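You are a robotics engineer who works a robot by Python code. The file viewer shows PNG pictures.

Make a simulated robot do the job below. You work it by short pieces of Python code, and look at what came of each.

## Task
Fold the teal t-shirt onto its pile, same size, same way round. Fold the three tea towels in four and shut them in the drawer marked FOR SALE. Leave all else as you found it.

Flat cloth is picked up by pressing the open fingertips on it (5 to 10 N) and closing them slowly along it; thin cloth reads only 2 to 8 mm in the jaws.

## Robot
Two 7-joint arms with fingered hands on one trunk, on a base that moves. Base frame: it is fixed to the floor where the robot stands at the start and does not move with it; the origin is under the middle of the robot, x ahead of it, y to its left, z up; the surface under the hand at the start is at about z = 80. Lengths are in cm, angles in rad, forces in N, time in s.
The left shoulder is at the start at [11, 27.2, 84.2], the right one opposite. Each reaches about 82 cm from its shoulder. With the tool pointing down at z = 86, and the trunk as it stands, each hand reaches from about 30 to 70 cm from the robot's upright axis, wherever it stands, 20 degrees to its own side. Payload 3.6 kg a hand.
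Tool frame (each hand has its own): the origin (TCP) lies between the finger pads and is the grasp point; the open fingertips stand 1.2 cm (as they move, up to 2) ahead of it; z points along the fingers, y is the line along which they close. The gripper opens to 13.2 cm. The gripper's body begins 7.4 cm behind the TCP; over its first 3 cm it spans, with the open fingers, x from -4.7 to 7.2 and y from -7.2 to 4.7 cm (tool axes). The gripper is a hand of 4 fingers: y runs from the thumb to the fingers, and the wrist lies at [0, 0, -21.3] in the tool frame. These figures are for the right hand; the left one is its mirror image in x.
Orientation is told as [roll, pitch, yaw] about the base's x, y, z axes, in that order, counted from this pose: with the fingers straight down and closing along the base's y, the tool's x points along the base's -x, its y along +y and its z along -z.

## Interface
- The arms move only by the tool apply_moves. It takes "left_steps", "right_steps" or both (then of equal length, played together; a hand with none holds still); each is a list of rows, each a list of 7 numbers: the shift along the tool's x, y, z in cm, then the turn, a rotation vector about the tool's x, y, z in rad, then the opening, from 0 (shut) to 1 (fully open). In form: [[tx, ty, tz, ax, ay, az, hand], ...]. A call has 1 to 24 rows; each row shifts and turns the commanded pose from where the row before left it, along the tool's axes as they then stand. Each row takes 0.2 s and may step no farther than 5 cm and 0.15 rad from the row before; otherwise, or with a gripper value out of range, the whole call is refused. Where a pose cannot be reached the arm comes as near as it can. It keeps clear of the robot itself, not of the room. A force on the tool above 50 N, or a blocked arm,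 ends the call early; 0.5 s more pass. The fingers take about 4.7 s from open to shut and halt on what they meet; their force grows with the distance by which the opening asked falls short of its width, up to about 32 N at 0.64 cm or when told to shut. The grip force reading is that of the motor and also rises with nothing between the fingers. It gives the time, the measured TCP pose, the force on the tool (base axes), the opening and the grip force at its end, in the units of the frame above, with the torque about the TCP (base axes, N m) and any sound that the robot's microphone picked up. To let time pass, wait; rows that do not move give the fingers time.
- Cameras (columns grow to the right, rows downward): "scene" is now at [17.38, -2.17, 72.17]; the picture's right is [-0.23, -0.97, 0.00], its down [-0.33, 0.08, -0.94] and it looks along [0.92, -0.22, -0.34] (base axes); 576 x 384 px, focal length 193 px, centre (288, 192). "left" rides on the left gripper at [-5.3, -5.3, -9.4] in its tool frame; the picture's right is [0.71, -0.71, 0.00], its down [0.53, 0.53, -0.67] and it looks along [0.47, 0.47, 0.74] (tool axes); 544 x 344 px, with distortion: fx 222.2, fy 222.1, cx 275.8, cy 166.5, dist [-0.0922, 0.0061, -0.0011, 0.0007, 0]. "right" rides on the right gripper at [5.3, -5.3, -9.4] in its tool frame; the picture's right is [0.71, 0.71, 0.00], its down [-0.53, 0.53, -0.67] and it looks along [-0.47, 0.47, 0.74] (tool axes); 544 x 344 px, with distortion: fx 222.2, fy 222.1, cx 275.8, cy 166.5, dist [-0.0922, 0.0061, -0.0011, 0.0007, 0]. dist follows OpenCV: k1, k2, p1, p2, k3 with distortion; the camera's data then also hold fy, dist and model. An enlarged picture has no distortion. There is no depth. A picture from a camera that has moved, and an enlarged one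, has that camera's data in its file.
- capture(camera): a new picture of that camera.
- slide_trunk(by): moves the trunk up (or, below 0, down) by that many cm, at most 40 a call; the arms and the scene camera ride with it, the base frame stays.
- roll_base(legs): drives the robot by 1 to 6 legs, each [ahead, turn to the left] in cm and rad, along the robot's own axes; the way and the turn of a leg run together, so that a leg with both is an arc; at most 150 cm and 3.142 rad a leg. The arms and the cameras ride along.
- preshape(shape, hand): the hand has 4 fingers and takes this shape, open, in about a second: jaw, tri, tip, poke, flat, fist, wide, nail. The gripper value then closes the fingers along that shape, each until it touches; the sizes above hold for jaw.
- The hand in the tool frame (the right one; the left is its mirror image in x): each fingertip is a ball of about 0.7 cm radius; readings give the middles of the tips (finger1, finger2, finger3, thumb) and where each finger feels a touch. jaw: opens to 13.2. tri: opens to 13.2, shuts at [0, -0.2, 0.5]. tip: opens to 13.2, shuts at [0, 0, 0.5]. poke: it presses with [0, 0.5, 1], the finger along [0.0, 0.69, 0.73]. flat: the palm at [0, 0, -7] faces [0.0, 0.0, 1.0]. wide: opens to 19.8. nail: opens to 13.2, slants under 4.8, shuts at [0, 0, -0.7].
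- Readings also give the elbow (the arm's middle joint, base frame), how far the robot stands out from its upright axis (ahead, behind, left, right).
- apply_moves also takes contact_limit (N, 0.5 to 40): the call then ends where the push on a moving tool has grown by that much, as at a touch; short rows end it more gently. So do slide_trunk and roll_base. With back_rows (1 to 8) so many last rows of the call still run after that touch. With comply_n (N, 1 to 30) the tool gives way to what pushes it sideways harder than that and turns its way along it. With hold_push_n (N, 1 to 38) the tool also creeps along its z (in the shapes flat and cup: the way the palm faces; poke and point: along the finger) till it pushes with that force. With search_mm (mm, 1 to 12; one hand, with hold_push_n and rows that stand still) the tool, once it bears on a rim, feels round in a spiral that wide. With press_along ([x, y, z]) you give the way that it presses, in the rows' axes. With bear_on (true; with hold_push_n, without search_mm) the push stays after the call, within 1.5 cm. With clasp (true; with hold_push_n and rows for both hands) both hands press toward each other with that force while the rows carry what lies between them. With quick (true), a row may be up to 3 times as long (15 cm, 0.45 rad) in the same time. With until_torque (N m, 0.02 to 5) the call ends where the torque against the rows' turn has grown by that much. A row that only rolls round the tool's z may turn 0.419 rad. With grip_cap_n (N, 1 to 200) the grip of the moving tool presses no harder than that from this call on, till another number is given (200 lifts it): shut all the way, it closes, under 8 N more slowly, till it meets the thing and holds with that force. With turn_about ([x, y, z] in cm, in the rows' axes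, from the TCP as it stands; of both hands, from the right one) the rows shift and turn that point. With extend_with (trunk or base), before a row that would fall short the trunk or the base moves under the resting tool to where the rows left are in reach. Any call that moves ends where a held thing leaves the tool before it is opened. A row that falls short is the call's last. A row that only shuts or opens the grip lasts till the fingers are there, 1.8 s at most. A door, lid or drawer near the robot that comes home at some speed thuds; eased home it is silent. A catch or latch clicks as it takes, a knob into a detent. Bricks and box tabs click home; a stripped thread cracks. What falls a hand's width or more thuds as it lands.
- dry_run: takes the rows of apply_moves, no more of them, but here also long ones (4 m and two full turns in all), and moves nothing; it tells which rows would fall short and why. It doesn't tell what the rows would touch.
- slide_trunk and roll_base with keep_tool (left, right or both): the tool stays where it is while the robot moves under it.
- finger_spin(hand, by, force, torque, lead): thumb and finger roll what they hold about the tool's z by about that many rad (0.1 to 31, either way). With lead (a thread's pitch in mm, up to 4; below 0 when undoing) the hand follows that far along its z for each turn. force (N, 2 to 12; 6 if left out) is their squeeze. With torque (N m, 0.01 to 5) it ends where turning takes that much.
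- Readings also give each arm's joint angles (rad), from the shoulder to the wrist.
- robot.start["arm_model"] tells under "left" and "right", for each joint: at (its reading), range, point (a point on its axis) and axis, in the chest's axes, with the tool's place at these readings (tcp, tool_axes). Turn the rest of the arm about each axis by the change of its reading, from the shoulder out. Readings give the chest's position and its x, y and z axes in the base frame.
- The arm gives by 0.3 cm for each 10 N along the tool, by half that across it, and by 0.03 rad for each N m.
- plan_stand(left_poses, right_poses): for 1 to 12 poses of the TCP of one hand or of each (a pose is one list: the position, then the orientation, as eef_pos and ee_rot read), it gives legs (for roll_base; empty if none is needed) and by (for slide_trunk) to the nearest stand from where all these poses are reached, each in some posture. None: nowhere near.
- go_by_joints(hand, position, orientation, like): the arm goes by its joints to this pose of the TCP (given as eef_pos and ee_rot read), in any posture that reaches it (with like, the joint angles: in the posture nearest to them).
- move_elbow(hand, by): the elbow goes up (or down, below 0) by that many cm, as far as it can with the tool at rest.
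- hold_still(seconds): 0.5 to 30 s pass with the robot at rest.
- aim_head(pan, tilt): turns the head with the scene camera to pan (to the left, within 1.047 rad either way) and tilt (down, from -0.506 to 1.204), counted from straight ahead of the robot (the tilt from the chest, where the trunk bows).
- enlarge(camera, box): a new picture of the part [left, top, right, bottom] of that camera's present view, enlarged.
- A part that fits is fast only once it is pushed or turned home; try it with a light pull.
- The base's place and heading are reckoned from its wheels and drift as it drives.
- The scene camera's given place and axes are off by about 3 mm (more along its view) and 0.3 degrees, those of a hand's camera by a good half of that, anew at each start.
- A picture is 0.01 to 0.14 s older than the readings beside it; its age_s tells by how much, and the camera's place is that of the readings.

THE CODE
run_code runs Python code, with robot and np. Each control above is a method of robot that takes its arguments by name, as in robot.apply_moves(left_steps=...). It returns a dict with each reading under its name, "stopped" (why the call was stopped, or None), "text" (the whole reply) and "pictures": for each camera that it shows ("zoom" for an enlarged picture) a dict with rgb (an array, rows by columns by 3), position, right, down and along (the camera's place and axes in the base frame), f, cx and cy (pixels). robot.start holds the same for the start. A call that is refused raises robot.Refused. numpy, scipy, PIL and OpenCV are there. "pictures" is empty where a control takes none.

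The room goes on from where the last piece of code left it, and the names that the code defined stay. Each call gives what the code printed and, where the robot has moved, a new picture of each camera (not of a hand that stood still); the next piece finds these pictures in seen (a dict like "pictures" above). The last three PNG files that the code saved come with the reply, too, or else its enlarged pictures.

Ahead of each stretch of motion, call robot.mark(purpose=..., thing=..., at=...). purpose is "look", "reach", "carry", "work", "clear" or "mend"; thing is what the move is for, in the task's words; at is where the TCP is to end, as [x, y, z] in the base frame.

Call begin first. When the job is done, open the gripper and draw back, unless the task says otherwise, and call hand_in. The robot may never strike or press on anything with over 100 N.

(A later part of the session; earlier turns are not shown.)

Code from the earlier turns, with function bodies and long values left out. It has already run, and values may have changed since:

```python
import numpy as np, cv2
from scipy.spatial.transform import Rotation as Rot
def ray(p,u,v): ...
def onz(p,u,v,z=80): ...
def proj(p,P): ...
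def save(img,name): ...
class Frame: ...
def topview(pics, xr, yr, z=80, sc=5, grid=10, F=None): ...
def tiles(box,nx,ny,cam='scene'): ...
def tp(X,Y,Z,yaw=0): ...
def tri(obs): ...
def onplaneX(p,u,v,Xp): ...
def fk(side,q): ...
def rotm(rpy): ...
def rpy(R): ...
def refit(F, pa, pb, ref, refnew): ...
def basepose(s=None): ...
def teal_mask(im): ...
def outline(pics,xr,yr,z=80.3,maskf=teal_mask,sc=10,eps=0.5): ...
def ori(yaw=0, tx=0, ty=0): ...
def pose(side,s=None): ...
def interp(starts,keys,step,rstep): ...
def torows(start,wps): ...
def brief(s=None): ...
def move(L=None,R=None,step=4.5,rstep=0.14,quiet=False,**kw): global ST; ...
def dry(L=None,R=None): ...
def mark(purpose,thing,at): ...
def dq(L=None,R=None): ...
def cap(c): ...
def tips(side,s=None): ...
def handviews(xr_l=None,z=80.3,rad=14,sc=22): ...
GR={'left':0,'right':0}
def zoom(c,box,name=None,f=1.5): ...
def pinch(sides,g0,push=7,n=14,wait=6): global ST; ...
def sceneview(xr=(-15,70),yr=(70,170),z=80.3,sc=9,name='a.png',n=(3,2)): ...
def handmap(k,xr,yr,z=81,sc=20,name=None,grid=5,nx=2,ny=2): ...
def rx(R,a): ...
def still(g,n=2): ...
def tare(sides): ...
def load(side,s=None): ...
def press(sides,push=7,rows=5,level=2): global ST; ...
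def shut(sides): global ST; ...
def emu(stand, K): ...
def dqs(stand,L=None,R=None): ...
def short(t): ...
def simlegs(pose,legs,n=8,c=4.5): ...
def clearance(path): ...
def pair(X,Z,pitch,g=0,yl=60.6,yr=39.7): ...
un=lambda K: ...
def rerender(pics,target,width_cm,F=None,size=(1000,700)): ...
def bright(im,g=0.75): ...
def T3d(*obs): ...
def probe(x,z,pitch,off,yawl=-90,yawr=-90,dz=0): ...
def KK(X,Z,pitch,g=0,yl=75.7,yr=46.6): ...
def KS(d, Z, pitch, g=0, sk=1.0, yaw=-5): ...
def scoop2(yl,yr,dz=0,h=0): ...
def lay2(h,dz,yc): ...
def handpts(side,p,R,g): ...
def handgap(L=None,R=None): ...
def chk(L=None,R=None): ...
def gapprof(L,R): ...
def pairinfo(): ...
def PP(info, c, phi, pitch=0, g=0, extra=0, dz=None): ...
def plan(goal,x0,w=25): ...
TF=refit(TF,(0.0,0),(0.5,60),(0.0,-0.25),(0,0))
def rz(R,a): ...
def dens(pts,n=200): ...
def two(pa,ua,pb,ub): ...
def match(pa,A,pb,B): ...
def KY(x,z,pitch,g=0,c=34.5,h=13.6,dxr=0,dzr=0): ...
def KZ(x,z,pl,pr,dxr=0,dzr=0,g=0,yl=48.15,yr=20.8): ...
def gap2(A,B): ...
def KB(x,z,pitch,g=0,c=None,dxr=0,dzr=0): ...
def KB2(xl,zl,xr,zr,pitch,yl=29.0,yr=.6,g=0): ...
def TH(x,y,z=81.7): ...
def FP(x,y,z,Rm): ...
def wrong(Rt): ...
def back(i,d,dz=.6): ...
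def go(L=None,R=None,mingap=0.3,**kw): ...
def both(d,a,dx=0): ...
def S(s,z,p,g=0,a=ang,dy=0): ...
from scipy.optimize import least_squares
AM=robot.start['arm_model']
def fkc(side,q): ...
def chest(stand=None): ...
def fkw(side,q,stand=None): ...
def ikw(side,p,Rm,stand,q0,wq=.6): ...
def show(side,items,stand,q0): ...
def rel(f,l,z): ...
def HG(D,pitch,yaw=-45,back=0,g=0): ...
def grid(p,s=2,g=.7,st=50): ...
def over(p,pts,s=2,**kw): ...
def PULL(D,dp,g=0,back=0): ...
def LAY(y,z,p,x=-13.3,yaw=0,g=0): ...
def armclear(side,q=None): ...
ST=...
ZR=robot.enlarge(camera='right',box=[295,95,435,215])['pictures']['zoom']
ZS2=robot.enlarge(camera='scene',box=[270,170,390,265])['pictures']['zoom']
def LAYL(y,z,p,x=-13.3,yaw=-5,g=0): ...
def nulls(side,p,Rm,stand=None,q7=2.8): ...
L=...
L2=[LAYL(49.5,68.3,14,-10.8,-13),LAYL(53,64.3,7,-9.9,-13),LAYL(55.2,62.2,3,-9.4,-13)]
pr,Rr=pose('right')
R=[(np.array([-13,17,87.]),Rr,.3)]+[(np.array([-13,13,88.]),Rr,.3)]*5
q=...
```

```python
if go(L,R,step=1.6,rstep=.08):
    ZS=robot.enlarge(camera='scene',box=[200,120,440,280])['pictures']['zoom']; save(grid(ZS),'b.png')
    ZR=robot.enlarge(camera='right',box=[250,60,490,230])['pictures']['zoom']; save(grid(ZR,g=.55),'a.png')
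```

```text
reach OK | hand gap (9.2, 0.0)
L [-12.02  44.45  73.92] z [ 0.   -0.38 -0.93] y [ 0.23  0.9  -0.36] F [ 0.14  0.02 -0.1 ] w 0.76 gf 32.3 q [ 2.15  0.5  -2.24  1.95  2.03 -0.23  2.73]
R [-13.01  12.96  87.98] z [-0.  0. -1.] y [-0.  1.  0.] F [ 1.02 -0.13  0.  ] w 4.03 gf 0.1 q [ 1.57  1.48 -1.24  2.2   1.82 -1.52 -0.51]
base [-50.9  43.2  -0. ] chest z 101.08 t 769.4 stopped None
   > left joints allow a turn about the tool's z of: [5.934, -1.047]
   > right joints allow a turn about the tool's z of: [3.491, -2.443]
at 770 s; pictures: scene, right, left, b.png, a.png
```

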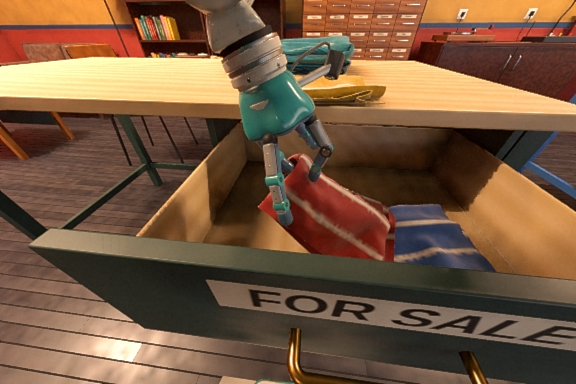

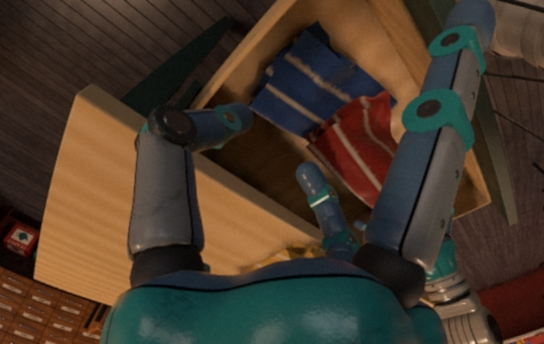

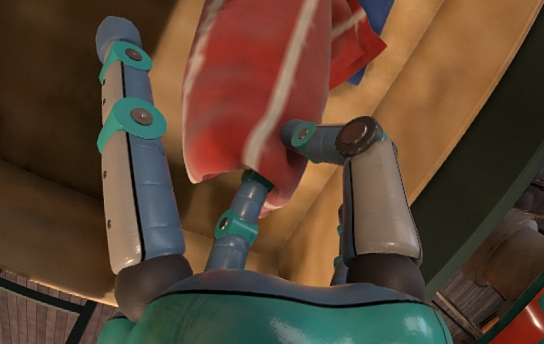

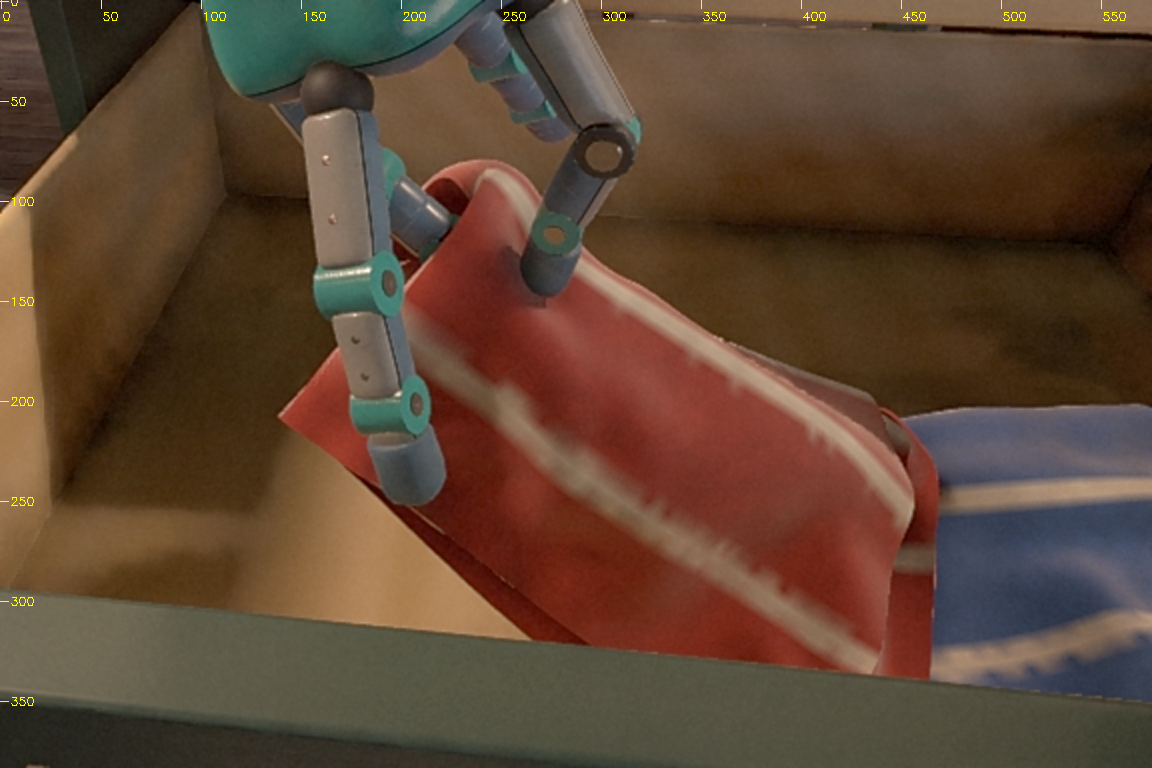

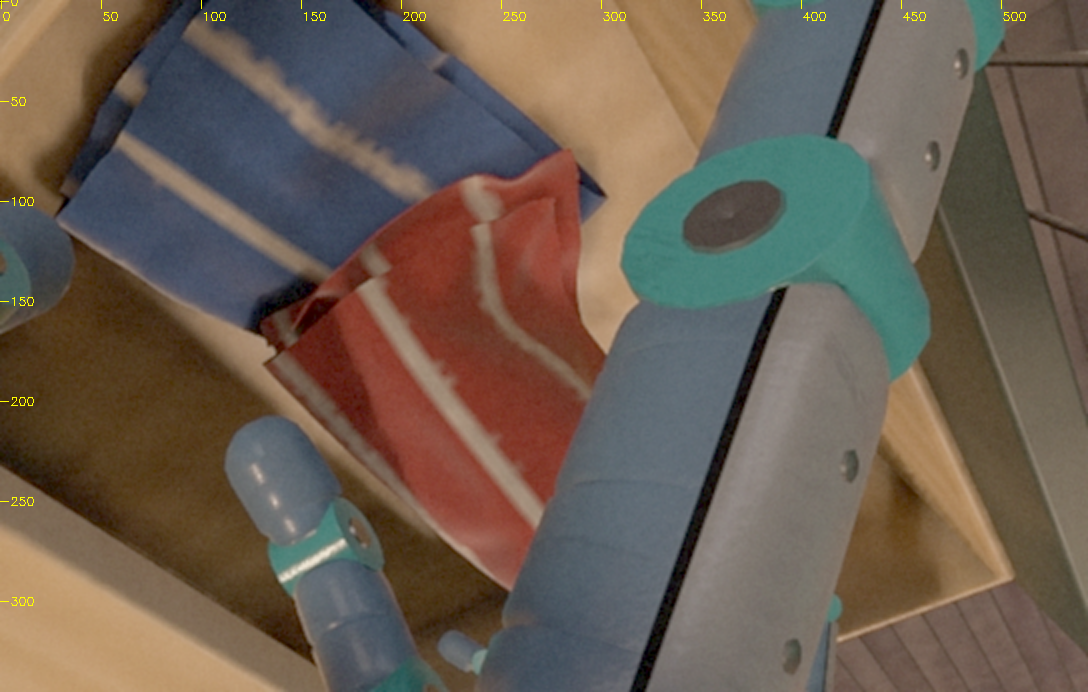

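```python
L2=[LAYL(49.5,68.6,14,-10.8,-12),LAYL(53,64.6,7,-9.9,-10),LAYL(55.2,62.2,3,-9.4,-9)]
if go(L2,None,step=.9,rstep=.06,contact_limit=5):
    ZS=robot.enlarge(camera='scene',box=[170,140,410,290])['pictures']['zoom']; save(grid(ZS),'b.png')
    ZR=robot.enlarge(camera='right',box=[250,60,490,230])['pictures']['zoom']; save(grid(ZR,g=.55),'a.png')
    print(np.round(tips('left'),1))
```

```text
reach OK | hand gap (23.5, 0.0)
L [-9.34 55.23 62.2 ] z [ 0.   -0.05 -1.  ] y [ 0.16  0.99 -0.05] F [-0.08 -0.44  0.2 ] w 0.76 gf 32.3 q [ 1.98  0.35 -2.48  1.76  1.95 -0.31  2.77]
R [-13.    12.97  87.98] z [-0.  0. -1.] y [-0.  1.  0.] F [ 1.46 -0.21 -0.4 ] w 4.03 gf 0.1 q [ 1.57  1.48 -1.24  2.2   1.82 -1.52 -0.51]
base [-50.9  43.2  -0. ] chest z 101.07 t 776.9 stopped None
   > left joints allow a turn about the tool's z of: [5.934, -0.349]
[[ -1.1  54.   62.2]
 [ -9.4  55.   61.8]
 [-16.7  56.4  61.7]
 [ -9.6  53.9  62. ]]
at 777 s; pictures: scene, left, b.png, a.png
```

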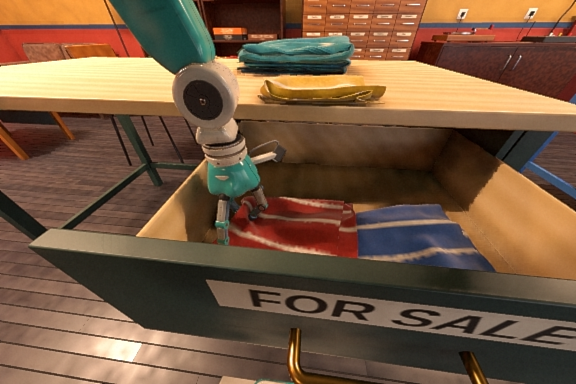

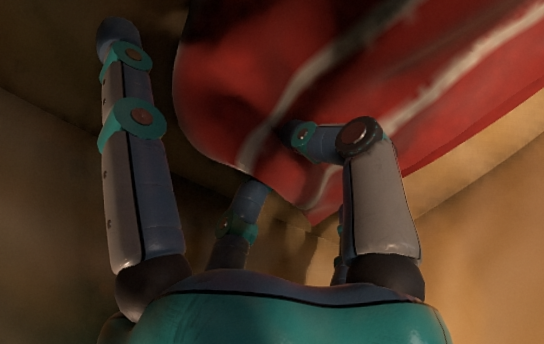

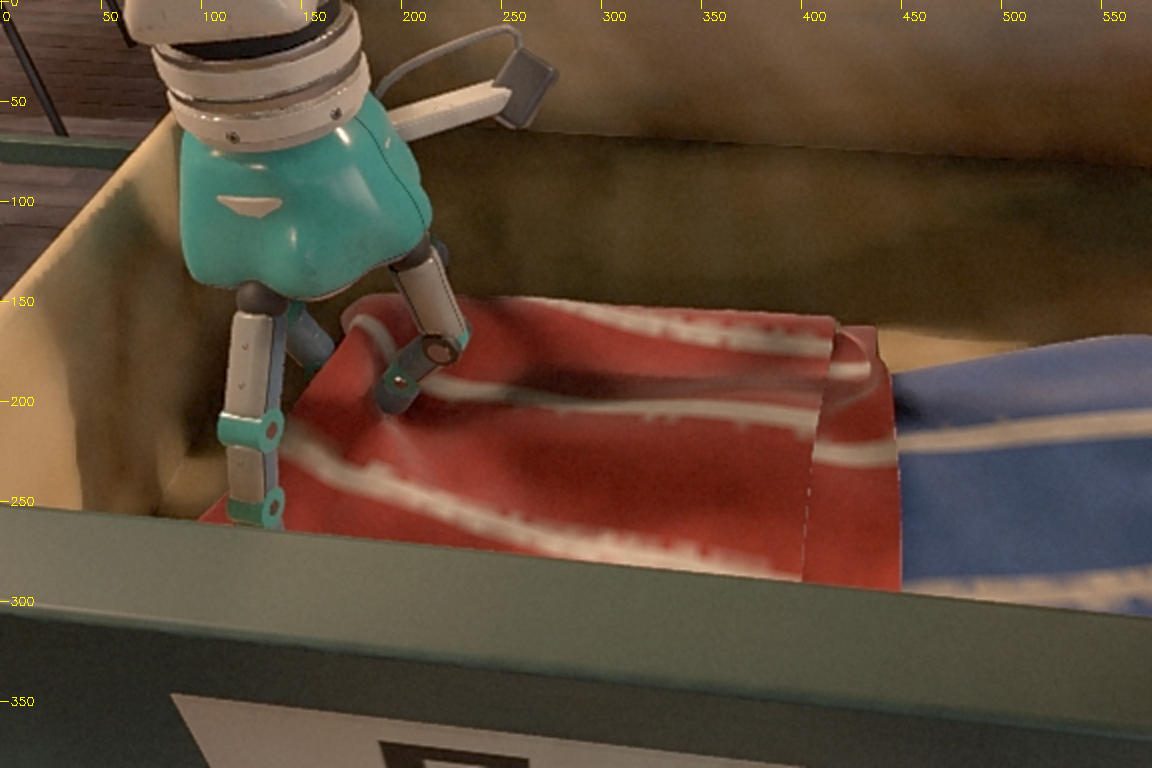

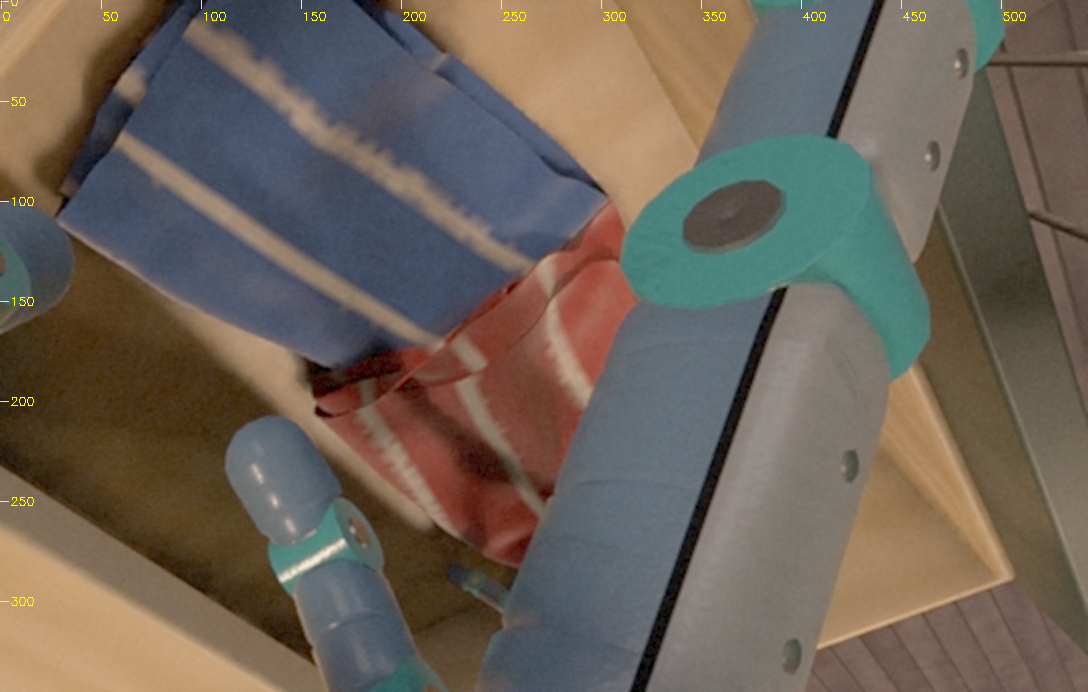

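```python
BOX={'front':([-27.8,8,57],[-25.8,65,76.8]),'table':([-.5,0,77],[76,160,80]),'wallL':([-26,61.5,57],[15,62.8,71.6]),'wallR':([-26,9.3,57],[15,10.8,71.6])}
def room(side,K):
    st={k:pose(k) for k in ('left','right')}; w=interp(st,{side:K},1,.05)[side]; out={n:99 for n in BOX}
    for k in w:
        P,r=handpts(side,*k)
        for n,(a,b) in BOX.items(): out[n]=min(out[n],round(float((np.linalg.norm(np.maximum(np.maximum(np.array(a)-P,P-np.array(b)),0),axis=1)-r).min()),1))
    return out
L=[LAYL(55.2,63.5,3,-9.5,-10,.33),LAYL(55.0,66.5,3,-11.2,-12,.33),LAYL(54,72,2,-13,-13,.33),LAYL(54,79,0,-13.2,-13,.36),LAYL(54,85,0,-11,-11,.38)]
print(room('left',L)); ok=chk(L,None)
if ok:
    mark('clear','red tea towel',L[-1][0])
    ST=robot.apply_moves(left_steps=still(.33,1)); GR['left']=.33; brief()
    move(L[:2],None,step=1.2,quiet=True); move(L[2:],None,step=3)
    ZS=robot.enlarge(camera='scene',box=[170,150,410,290])['pictures']['zoom']; save(grid(ZS),'b.png')
    ZR=robot.enlarge(camera='right',box=[250,60,490,230])['pictures']['zoom']; save(grid(ZR,g=.55),'a.png')
    save(grid(cap('left')),'c.png')
```

```text
{'front': 2.4, 'table': 2.1, 'wallL': 1.0, 'wallR': 35.0}
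reach OK | hand gap (26.8, 0.67)
L [-9.34 55.21 62.21] z [ 0.   -0.05 -1.  ] y [ 0.16  0.99 -0.05] F [ 0.3 -0.1  0. ] w 4.48 gf 0.0 q [ 1.98  0.34 -2.48  1.76  1.95 -0.31  2.77]
R [-13.    12.97  87.98] z [-0.  0. -1.] y [-0.  1.  0.] F [ 1.4  -0.29 -0.4 ] w 4.03 gf 0.0 q [ 1.57  1.48 -1.24  2.2   1.82 -1.52 -0.51]
base [-50.9  43.2  -0. ] chest z 101.08 t 778.2 stopped None
   > left joints allow a turn about the tool's z of: [5.934, -0.349]
L [-11.03  54.    85.01] z [-0. -0. -1.] y [ 0.19  0.98 -0.  ] F [0.26 0.18 0.  ] w 4.98 gf 0.0 q [ 2.41  0.7  -2.22  1.98  2.27 -0.81  2.55]
R [-13.01  12.97  87.98] z [-0.  0. -1.] y [-0.  1.  0.] F [ 0.76  0.19 -0.3 ] w 4.03 gf 0.0 q [ 1.57  1.48 -1.25  2.2   1.82 -1.51 -0.51]
base [-50.9  43.2  -0. ] chest z 101.21 t 782.2 stopped None
   > left joints allow a turn about the tool's z of: [5.76, -0.873]
at 782 s; pictures: scene, left, b.png, a.png, c.png
```

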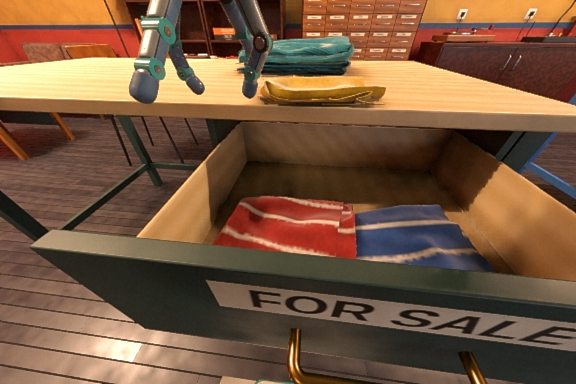

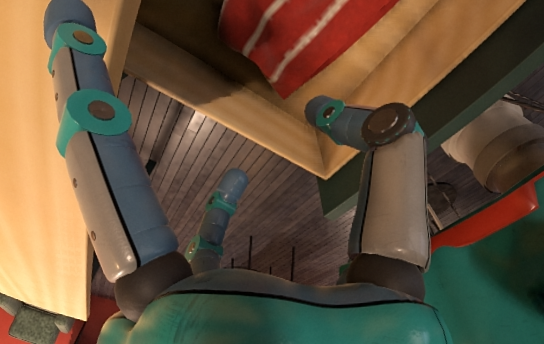

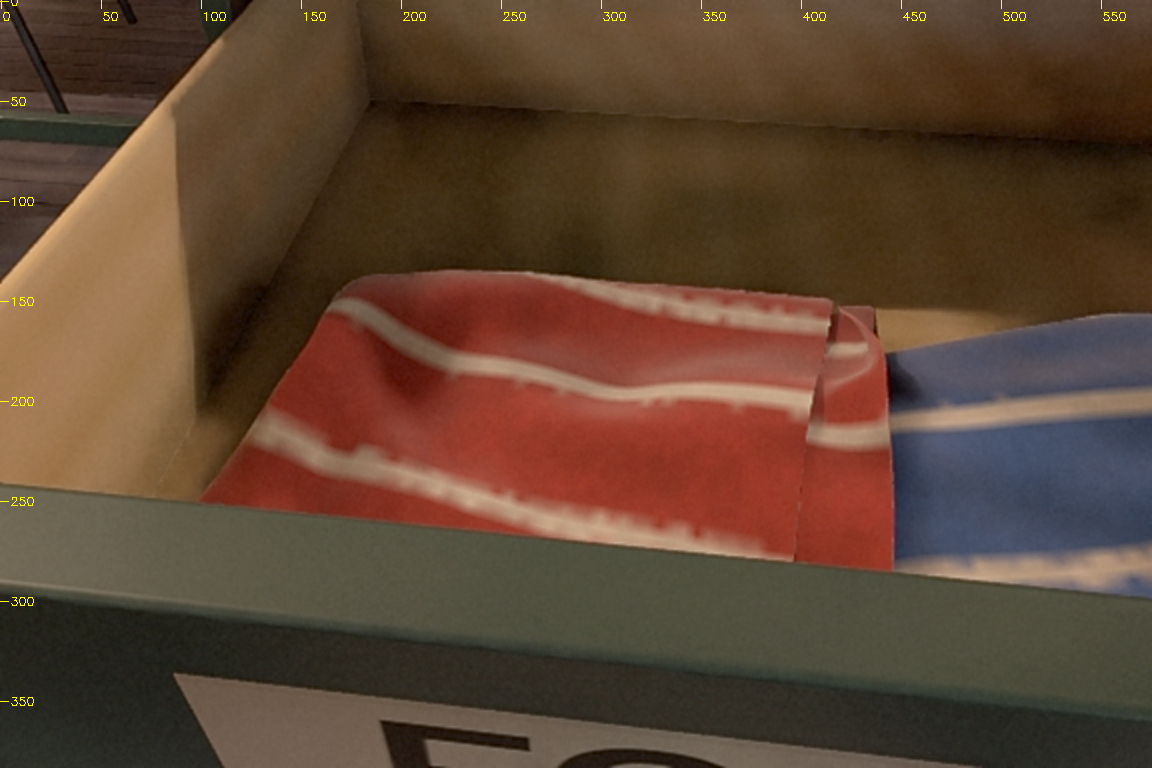

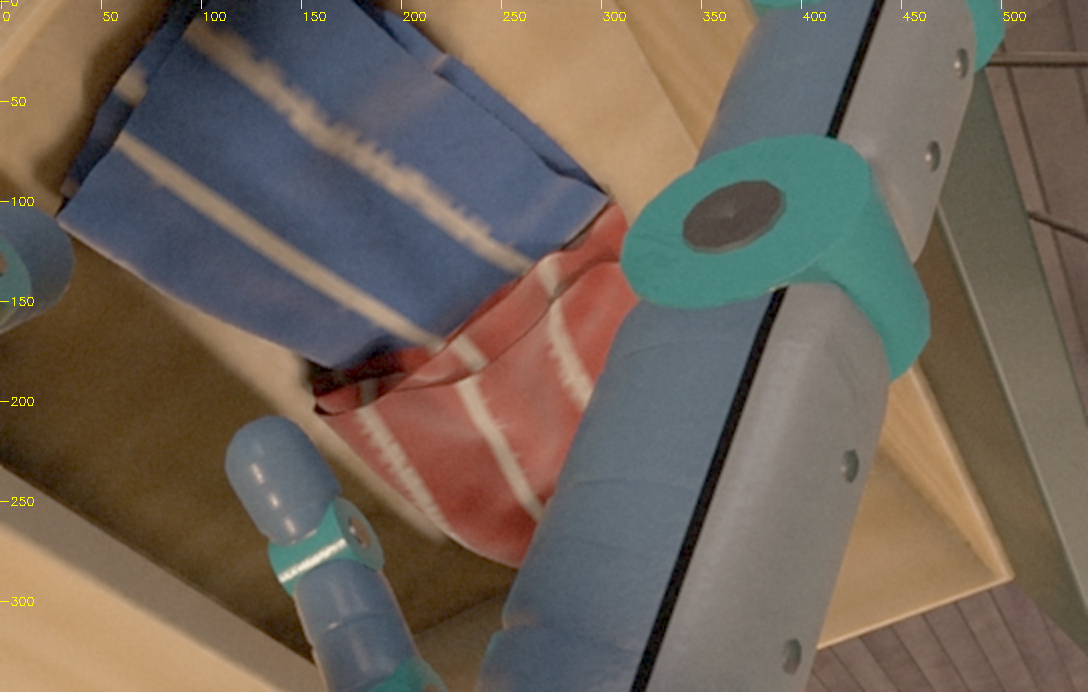

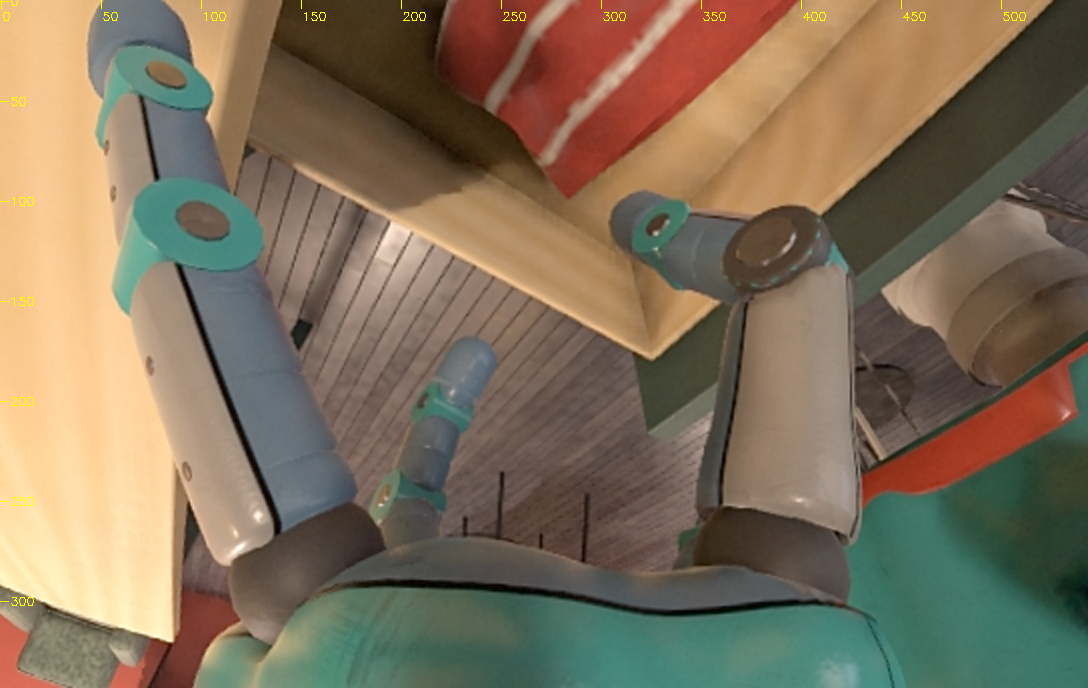

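```python
PL=cap('left'); PR=cap('right')
print('far stripe left end'); T3d((ZS,168,152),(PL,245,54))
print('near stripe left end'); T3d((ZS,126,213),(PL,273,81))
print('far stripe right end (top layer)'); T3d((ZS,404,200),(ZR,233,190))
print('far stripe right end (2nd)'); T3d((ZS,444,217),(ZR,224,170))
print('fold stripe right end'); T3d((ZS,414,161),(ZR,182,205))
print('far stripe'); match(ZS,[(200,169),(230,182),(270,187)],PL,[(245,54),(258,30),(272,12),(288,-3)])
print('near stripe'); match(ZS,[(165,230),(210,243),(260,257)],PL,[(273,81),(290,55),(315,30),(345,0)])
print('far edge'); match(ZS,[(180,139),(225,135),(265,137)],PL,[(238,50),(220,40),(218,20),(222,0)])
save(np.hstack([topview([PL],(-28,5),(32,66),z=61.5,sc=20,grid=5)[:660],topview([PR,ZR],(-28,5),(10,56),z=61.5,sc=20,grid=5)[:660]]),'c.png')
```

```text
far stripe left end
[-7.91 56.16 63.97] [0.24 0.24]
near stripe left end
[-13.2   57.83  62.45] [0.04 0.04]
far stripe right end (top layer)
[-11.79  37.58  64.53] [0. 0.]
far stripe right end (2nd)
[-12.52  34.91  64.08] [0.15 0.15]
fold stripe right end
[-6.6  36.16 63.66] [0.09 0.09]
far stripe
(200, 169) [-7.9 53.5 62.3] err 0.01 [258.  30.] range [-7.9 53.5 62.3] [-8.  53.4 62.4]
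(230, 182) [-8.3 50.9 61.4] err 0.01 [271.  13.] range [-8.3 50.9 61.3] [-8.4 50.9 61.5]
(270, 187) [-8.9 47.5 61.8] err 0.80 [288.  -3.] range [-8.9 47.5 61.7] [-8.9 47.5 61.8]
near stripe
(165, 230) [-13.4  55.   61.1] err 0.02 [286.  62.] range [-13.4  55.   61. ] [-13.5  54.9  61.1]
(210, 243) [-13.9  51.4  60.6] err 0.02 [303.  42.] range [-13.9  51.5  60.6] [-14.   51.4  60.8]
(260, 257) [-14.7  47.6  60.5] err 0.01 [326.  19.] range [-14.6  47.6  60.4] [-14.8  47.6  60.6]
far edge
(180, 139) [-3.8 56.4 61.7] err 0.01 [219.  31.] range [-3.9 56.3 61.8] [-3.6 56.4 61.6]
(225, 135) [-2.4 52.5 61.4] err 0.49 [222.   0.] range [-2.4 52.5 61.4] [-2.4 52.5 61.4]
(265, 137) [-2.5 48.8 61.5] err 4.19 [222.   0.] range [-2.6 48.7 61.6] [-2.5 48.8 61.5]
at 782 s; pictures: c.png
```

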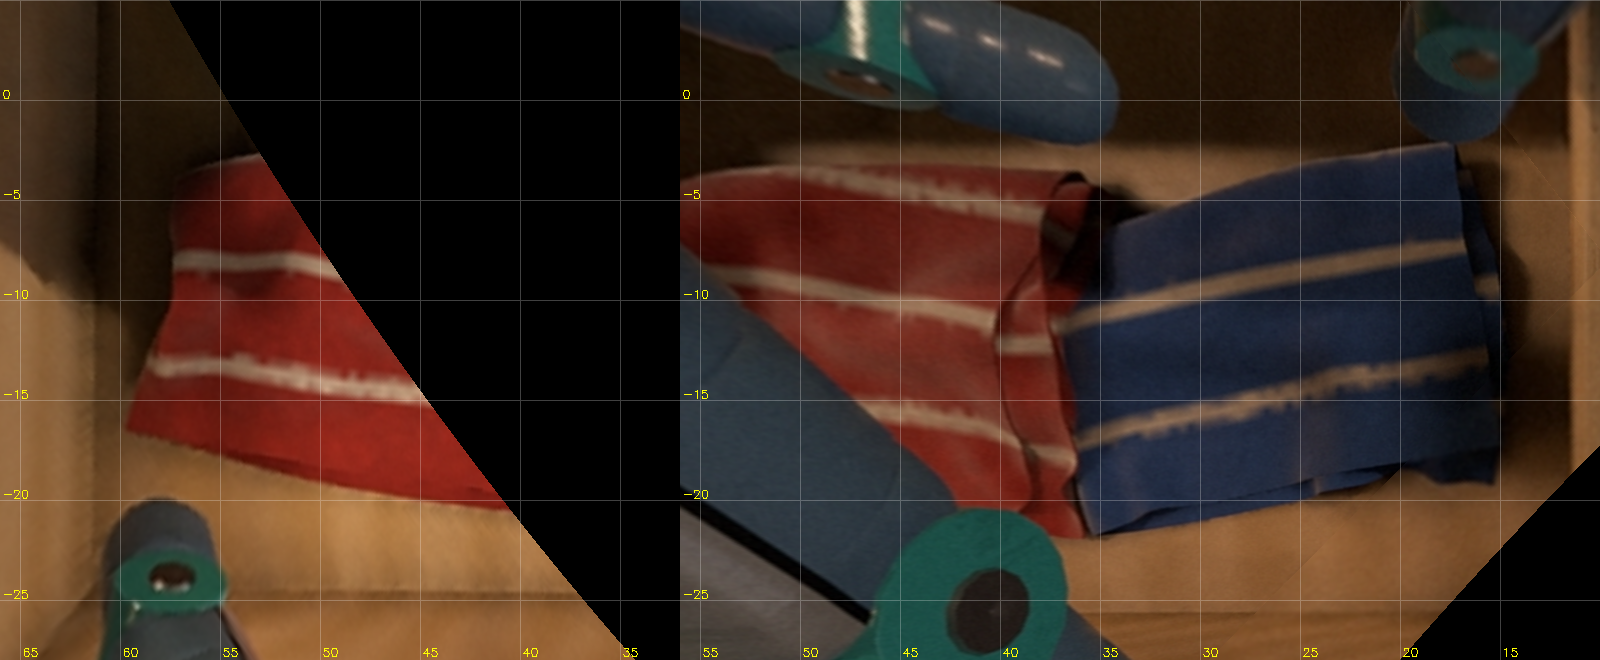

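```python
L=[(np.array([-4,50,88.]),ori(-5,8,0),.75),(np.array([8.5,43.8,86.8]),ori(0,15,0),.75)]
mark('reach','yellow tea towel',(8.5,43.8,82.5))
print(room('left',L))
if go(L,None,step=2):
    PL=cap('left'); save(grid(PL),'a.png')
    ZS=robot.enlarge(camera='scene',box=[245,40,405,125])['pictures']['zoom']; save(grid(ZS),'b.png')
    print(np.round(tips('left'),1))
```

```text
{'front': 9.9, 'table': 3.9, 'wallL': 12.6, 'wallR': 27.4}
reach OK | hand gap (21.7, 0.88)
L [ 8.5  43.87 86.79] z [ 0.26  0.   -0.97] y [0. 1. 0.] F [-0.04  0.28  0.  ] w 9.8 gf 0.2 q [ 2.19  0.29 -2.14  1.06  2.29 -1.01  2.5 ]
R [-13.    12.97  87.98] z [-0.  0. -1.] y [-0.  1.  0.] F [ 1.14  0.03 -0.2 ] w 4.03 gf 0.1 q [ 1.57  1.48 -1.25  2.2   1.82 -1.51 -0.51]
base [-50.9  43.2  -0. ] chest z 101.18 t 786.0 stopped None
   > left joints allow a turn about the tool's z of: [5.585, -0.524]
[[17.5 43.9 90.2]
 [ 8.6 49.5 86.3]
 [-1.1 43.9 85.2]
 [ 8.7 38.2 86.1]]
at 786 s; pictures: scene, left, a.png, b.png
```

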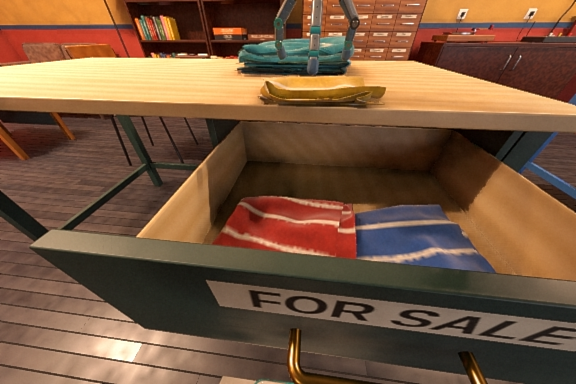

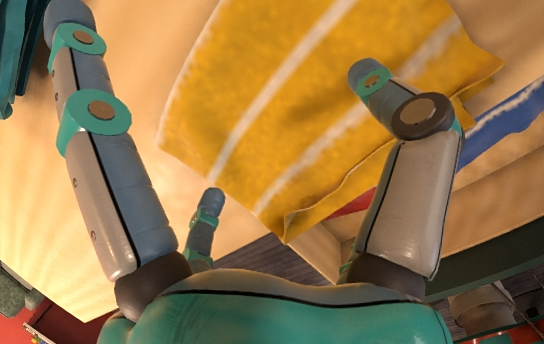

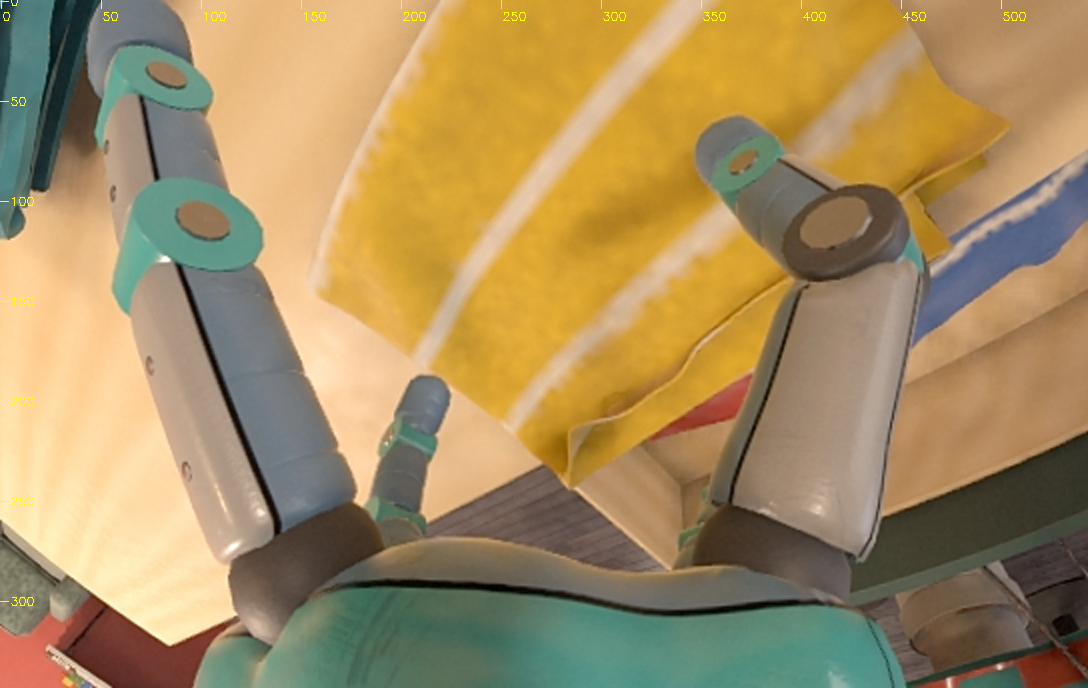

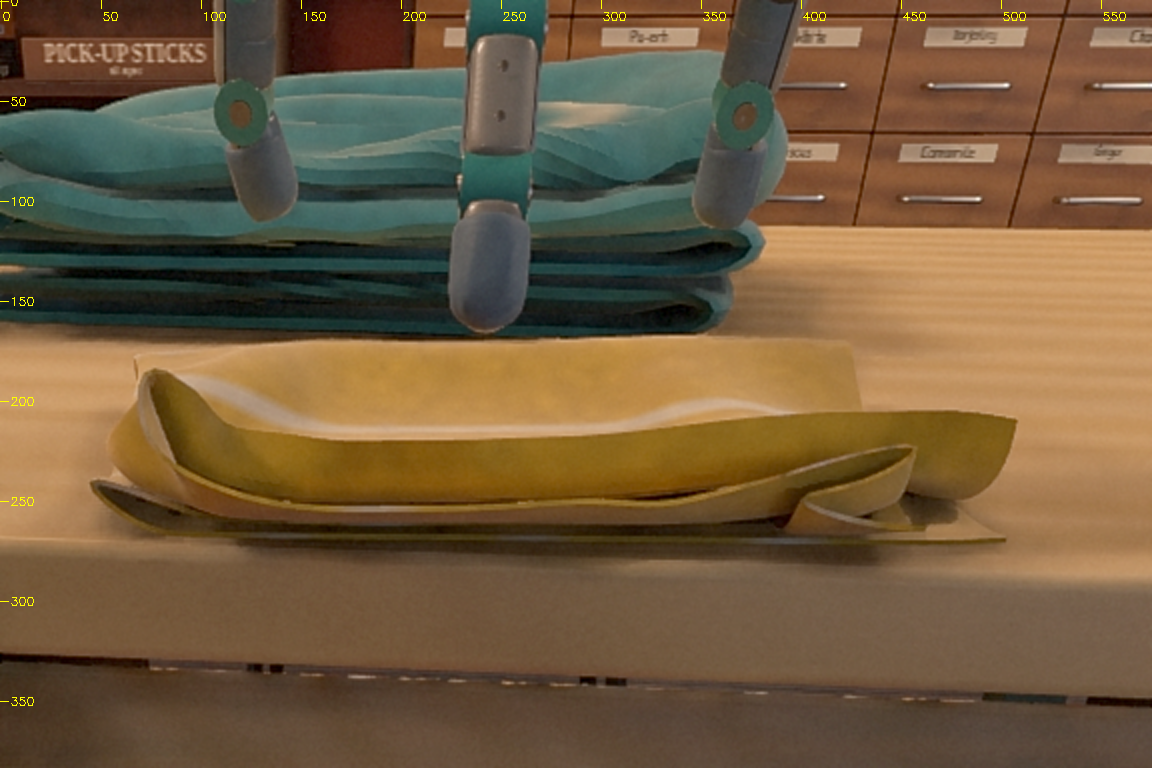

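```python
print('hem right end'); T3d((ZS,508,210),(PL,504,64))
print('hem'); match(ZS,[(400,207),(330,215),(240,220),(160,219),(115,210)],PL,[(504,64),(460,92),(440,110),(392,140),(350,170),(335,190),(310,208),(285,215)])
print('near-left top'); T3d((ZS,76,185),(PL,285,243))
print('far-left top'); T3d((ZS,67,179),(PL,156,143))
print('far stripe end'); T3d((ZS,92,190),(PL,211,182))
print('pleat'); T3d((ZS,456,224),(PL,475,124))
print('bottom right corner'); T3d((ZS,502,270),(PL,493,84))
for X in (0,1,2): print(X,onplaneX(ZS,46,241,X),onplaneX(ZS,240,269,X))
for z in (80.3,81,82): print(z,[np.round(TF.t(onz(PL,u,v,z)),1) for u,v in ((156,143),(211,182),(255,215),(285,243))])
```

```text
hem right end
[ 3.2  31.2  82.33] [0.21 0.21]
hem
(400, 207) [ 3.2 36.  82.5] err 0.02 [435. 113.] range [ 3.2 36.  82.5] [ 3.1 36.  82.5]
(330, 215) [ 3.  39.2 82.1] err 0.04 [389. 142.] range [ 3.  39.2 82.1] [ 3.  39.2 82.1]
(240, 220) [ 2.3 43.5 81.9] err 0.01 [344. 178.] range [ 2.4 43.5 81.9] [ 2.2 43.5 82. ]
(160, 219) [ 1.6 47.2 82.1] err 0.03 [313. 206.] range [ 1.5 47.2 82.1] [ 1.6 47.2 82.1]
(115, 210) [ 2.2 49.4 82.3] err 0.01 [289. 214.] range [ 2.1 49.4 82.3] [ 2.3 49.5 82.3]
near-left top
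[ 0.62 51.02 83.63] [0.11 0.11]
far-left top
[14.93 54.37 81.58] [0.02 0.02]
far stripe end
[ 9.08 52.08 82.29] [0.48 0.48]
pleat
[ 0.7  34.08 82.23] [0.17 0.17]
bottom right corner
[ 1.28 31.34 80.21] [0.18 0.18]
0 [ 0.   52.4  81.35] [ 0.   43.33 80.35]
1 [ 1.   52.65 81.12] [ 1.   43.31 80.09]
2 [ 2.   52.89 80.89] [ 2.   43.3  79.84]
80.3 [array([15.2, 55.7, 80.3]), array([ 8.7, 54.7, 80.3]), array([ 3. , 54.1, 80.3]), array([-2.1, 54.3, 80.3])]
81 [array([15.1, 55. , 81. ]), array([ 8.8, 54. , 81. ]), array([ 3.3, 53.4, 81. ]), array([-1.5, 53.6, 81. ])]
82 [array([14.8, 54. , 82. ]), array([ 9., 53., 82.]), array([ 3.8, 52.5, 82. ]), array([-0.7, 52.7, 82. ])]
at 786 s; pictures: none, as the robot has not moved
```

```python
RK=ori(0,15,0)
L1=[(np.array([6.3,43.8,83.2]),RK,.75),(np.array([4.5,43.8,82.4]),RK,.75),(np.array([2.8,43.8,82.0]),RK,.75),(np.array([1.9,43.8,81.9]),RK,.75)]
L2=[(np.array([2.2,44.2,84.8]),ori(0,13,0),.38),(np.array([5,48,87.3]),ori(4,6,0),.38),(np.array([7.7,51.5,86]),rx(ori(9),.04),.38)]
print(room('left',L1+L2))
if chk(L1+L2,None):
    mark('work','yellow tea towel',L1[-1][0])
    move(L1[:1],None,step=1.6,quiet=True)
    move(L1[1:],None,step=.6,contact_limit=5)
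    ZS=robot.enlarge(camera='scene',box=[245,40,405,125])['pictures']['zoom']; save(grid(ZS),'c.png')
    mark('reach','yellow tea towel',(7.7,51.5,81.5))
    L2[0]=(L2[0][0],L2[0][1],.75)
    move(L2,None,step=1.3)
    PL=cap('left'); save(grid(PL),'a.png')
    ZS=robot.enlarge(camera='scene',box=[235,40,395,125])['pictures']['zoom']; save(grid(ZS),'b.png')
    print(np.round(tips('left'),1))
```

```text
{'front': 17.7, 'table': 0.5, 'wallL': 14.5, 'wallR': 24.8}
reach OK | hand gap (19.9, 0.39)
L [ 1.94 43.82 82.02] z [ 0.26  0.   -0.97] y [-0.  1.  0.] F [0.38 0.34 0.1 ] w 9.8 gf 0.1 q [ 2.3   0.29 -2.25  1.43  2.25 -0.76  2.74]
R [-13.01  12.97  88.  ] z [-0.  0. -1.] y [-0.  1.  0.] F [ 1.12  0.17 -0.2 ] w 4.03 gf 0.1 q [ 1.57  1.48 -1.24  2.2   1.82 -1.52 -0.51]
base [-50.9  43.2  -0. ] chest z 101.12 t 789.3 stopped None
   > left joints allow a turn about the tool's z of: [5.934, -0.349]
L [ 7.6  51.62 85.92] z [ 0.   -0.04 -1.  ] y [-0.16  0.99 -0.04] F [-0.2 -0.1  0. ] w 4.98 gf 0.1 q [ 2.07  0.47 -2.07  1.01  2.4  -1.22  2.41]
R [-13.01  12.97  87.98] z [-0.  0. -1.] y [-0.  1.  0.] F [ 1.16 -0.11 -0.4 ] w 4.03 gf 0.1 q [ 1.57  1.48 -1.25  2.2   1.82 -1.51 -0.51]
base [-50.9  43.2  -0. ] chest z 101.17 t 792.2 stopped None
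   > left joints allow a turn about the tool's z of: [5.585, -0.698]
[[17.1 53.2 86.9]
 [ 7.1 54.8 85.3]
 [-1.5 50.3 86.6]
 [ 8.2 48.5 85.7]]
at 792 s; pictures: scene, left, c.png, a.png, b.png
```

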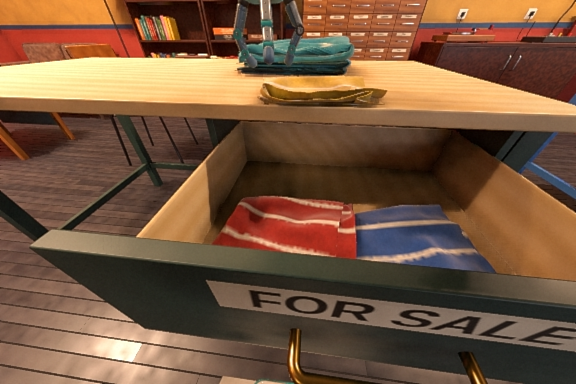

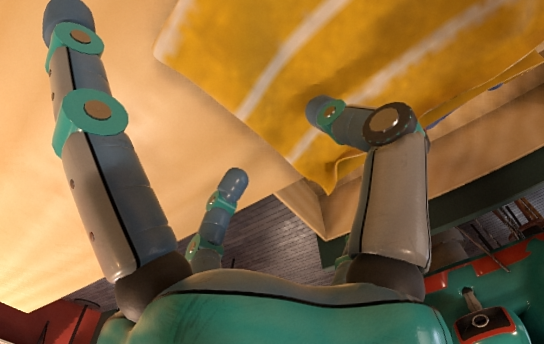

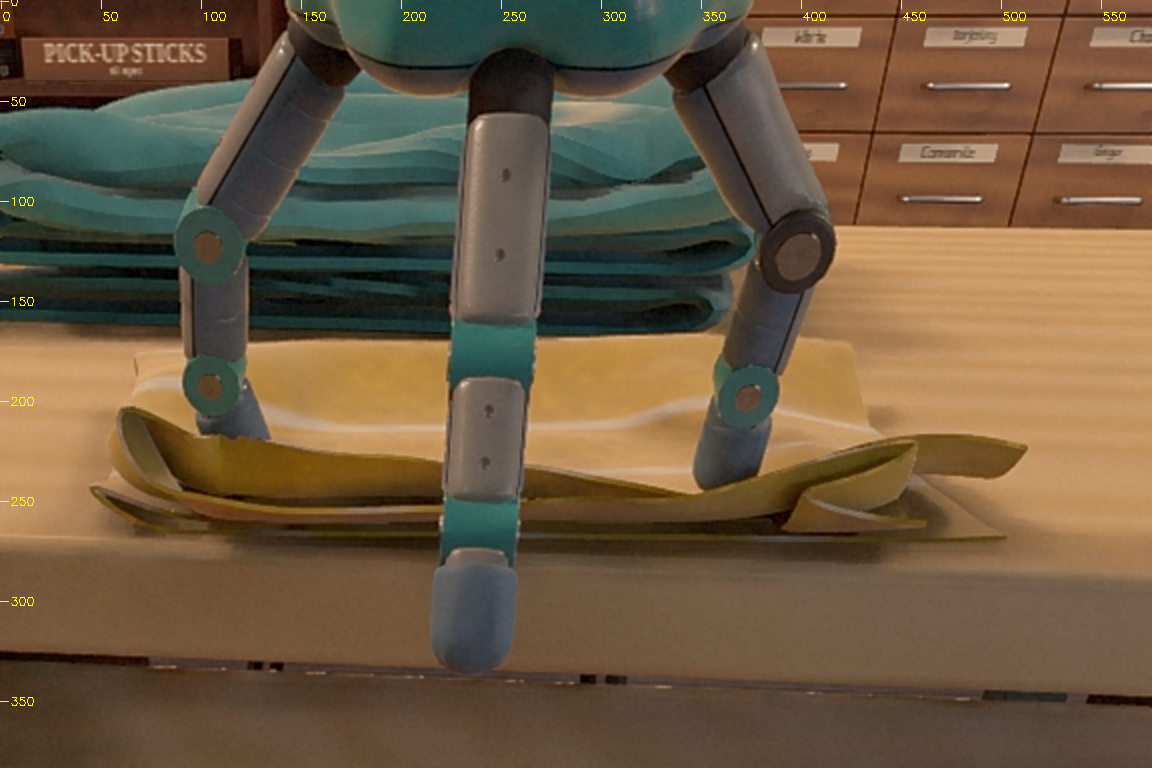

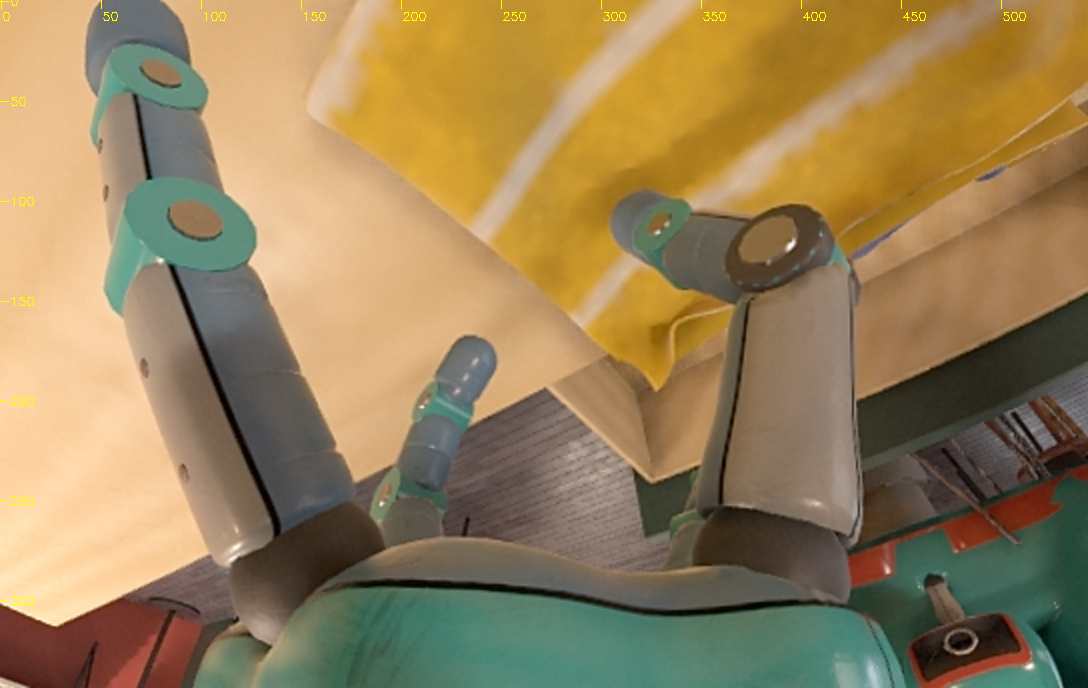

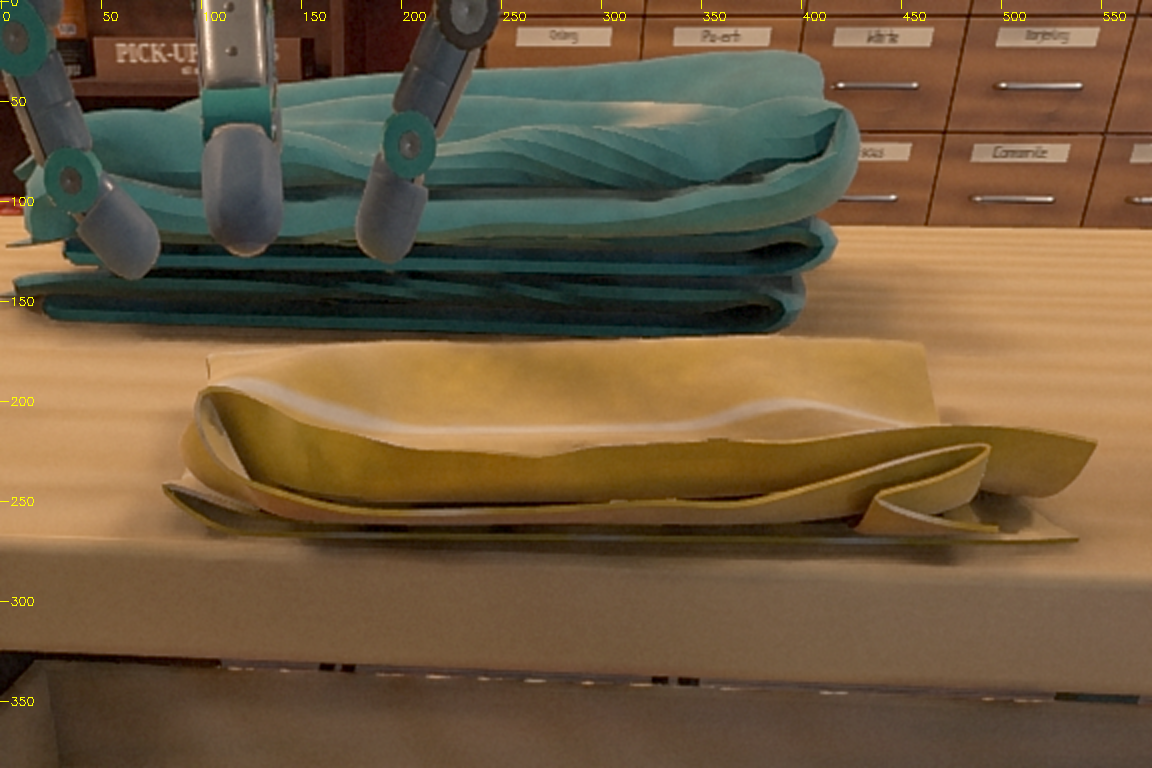

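```python
RB=rx(ori(9),.04)
L=[(np.array([7.7,51.45,82.3]),RB,.38)]
if go(L,None,step=1.3):
    tare(['left']); press(['left'],push=6,rows=5); brief(); print(np.round(tips('left'),2))
    ZS=robot.enlarge(camera='scene',box=[225,45,345,125])['pictures']['zoom']; save(grid(ZS),'b.png')
    save(grid(cap('left')),'a.png')
```

```text
reach OK | hand gap (31.5, 0.0)
L [ 7.75 51.4  82.18] z [ 0.01 -0.04 -1.  ] y [-0.16  0.99 -0.04] F [0.1 0.3 0.3] w 4.98 gf 0.0 q [ 2.01  0.44 -2.07  1.02  2.36 -1.15  2.43]
R [-12.99  12.97  87.97] z [-0.  0. -1.] y [-0.  1.  0.] F [ 1.    0.01 -0.2 ] w 4.03 gf 0.0 q [ 1.57  1.48 -1.25  2.2   1.82 -1.51 -0.51]
base [-50.9  43.2  -0. ] chest z 101.17 t 793.2 stopped None
   > left joints allow a turn about the tool's z of: [5.585, -0.698]
 press left f 5.4 y 0.89 x 0.22 h 3.2 z 81.40
L [ 7.76 51.31 81.4 ] z [ 0.01 -0.04 -1.  ] y [-0.16  0.99 -0.04] F [-1.37  1.01  5.7 ] w 5.05 gf 0.0 q [ 1.99  0.43 -2.07  1.01  2.35 -1.14  2.43]
R [-13.07  12.96  88.01] z [-0.  0. -1.] y [-0.  1.  0.] F [ 1.12  0.17 -0.4 ] w 4.03 gf 0.0 q [ 1.57  1.48 -1.25  2.2   1.82 -1.51 -0.51]
base [-50.9  43.2  -0. ] chest z 101.18 t 794.6 stopped None
   > left_touch: [-, [0.1, 3.14, 1.34], -, -]
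   > left joints allow a turn about the tool's z of: [5.585, -0.698]
[[17.23 52.84 82.49]
 [ 7.27 54.45 80.83]
 [-1.36 49.97 81.98]
 [ 8.31 48.17 81.13]]
at 795 s; pictures: scene, left, b.png, a.png
```

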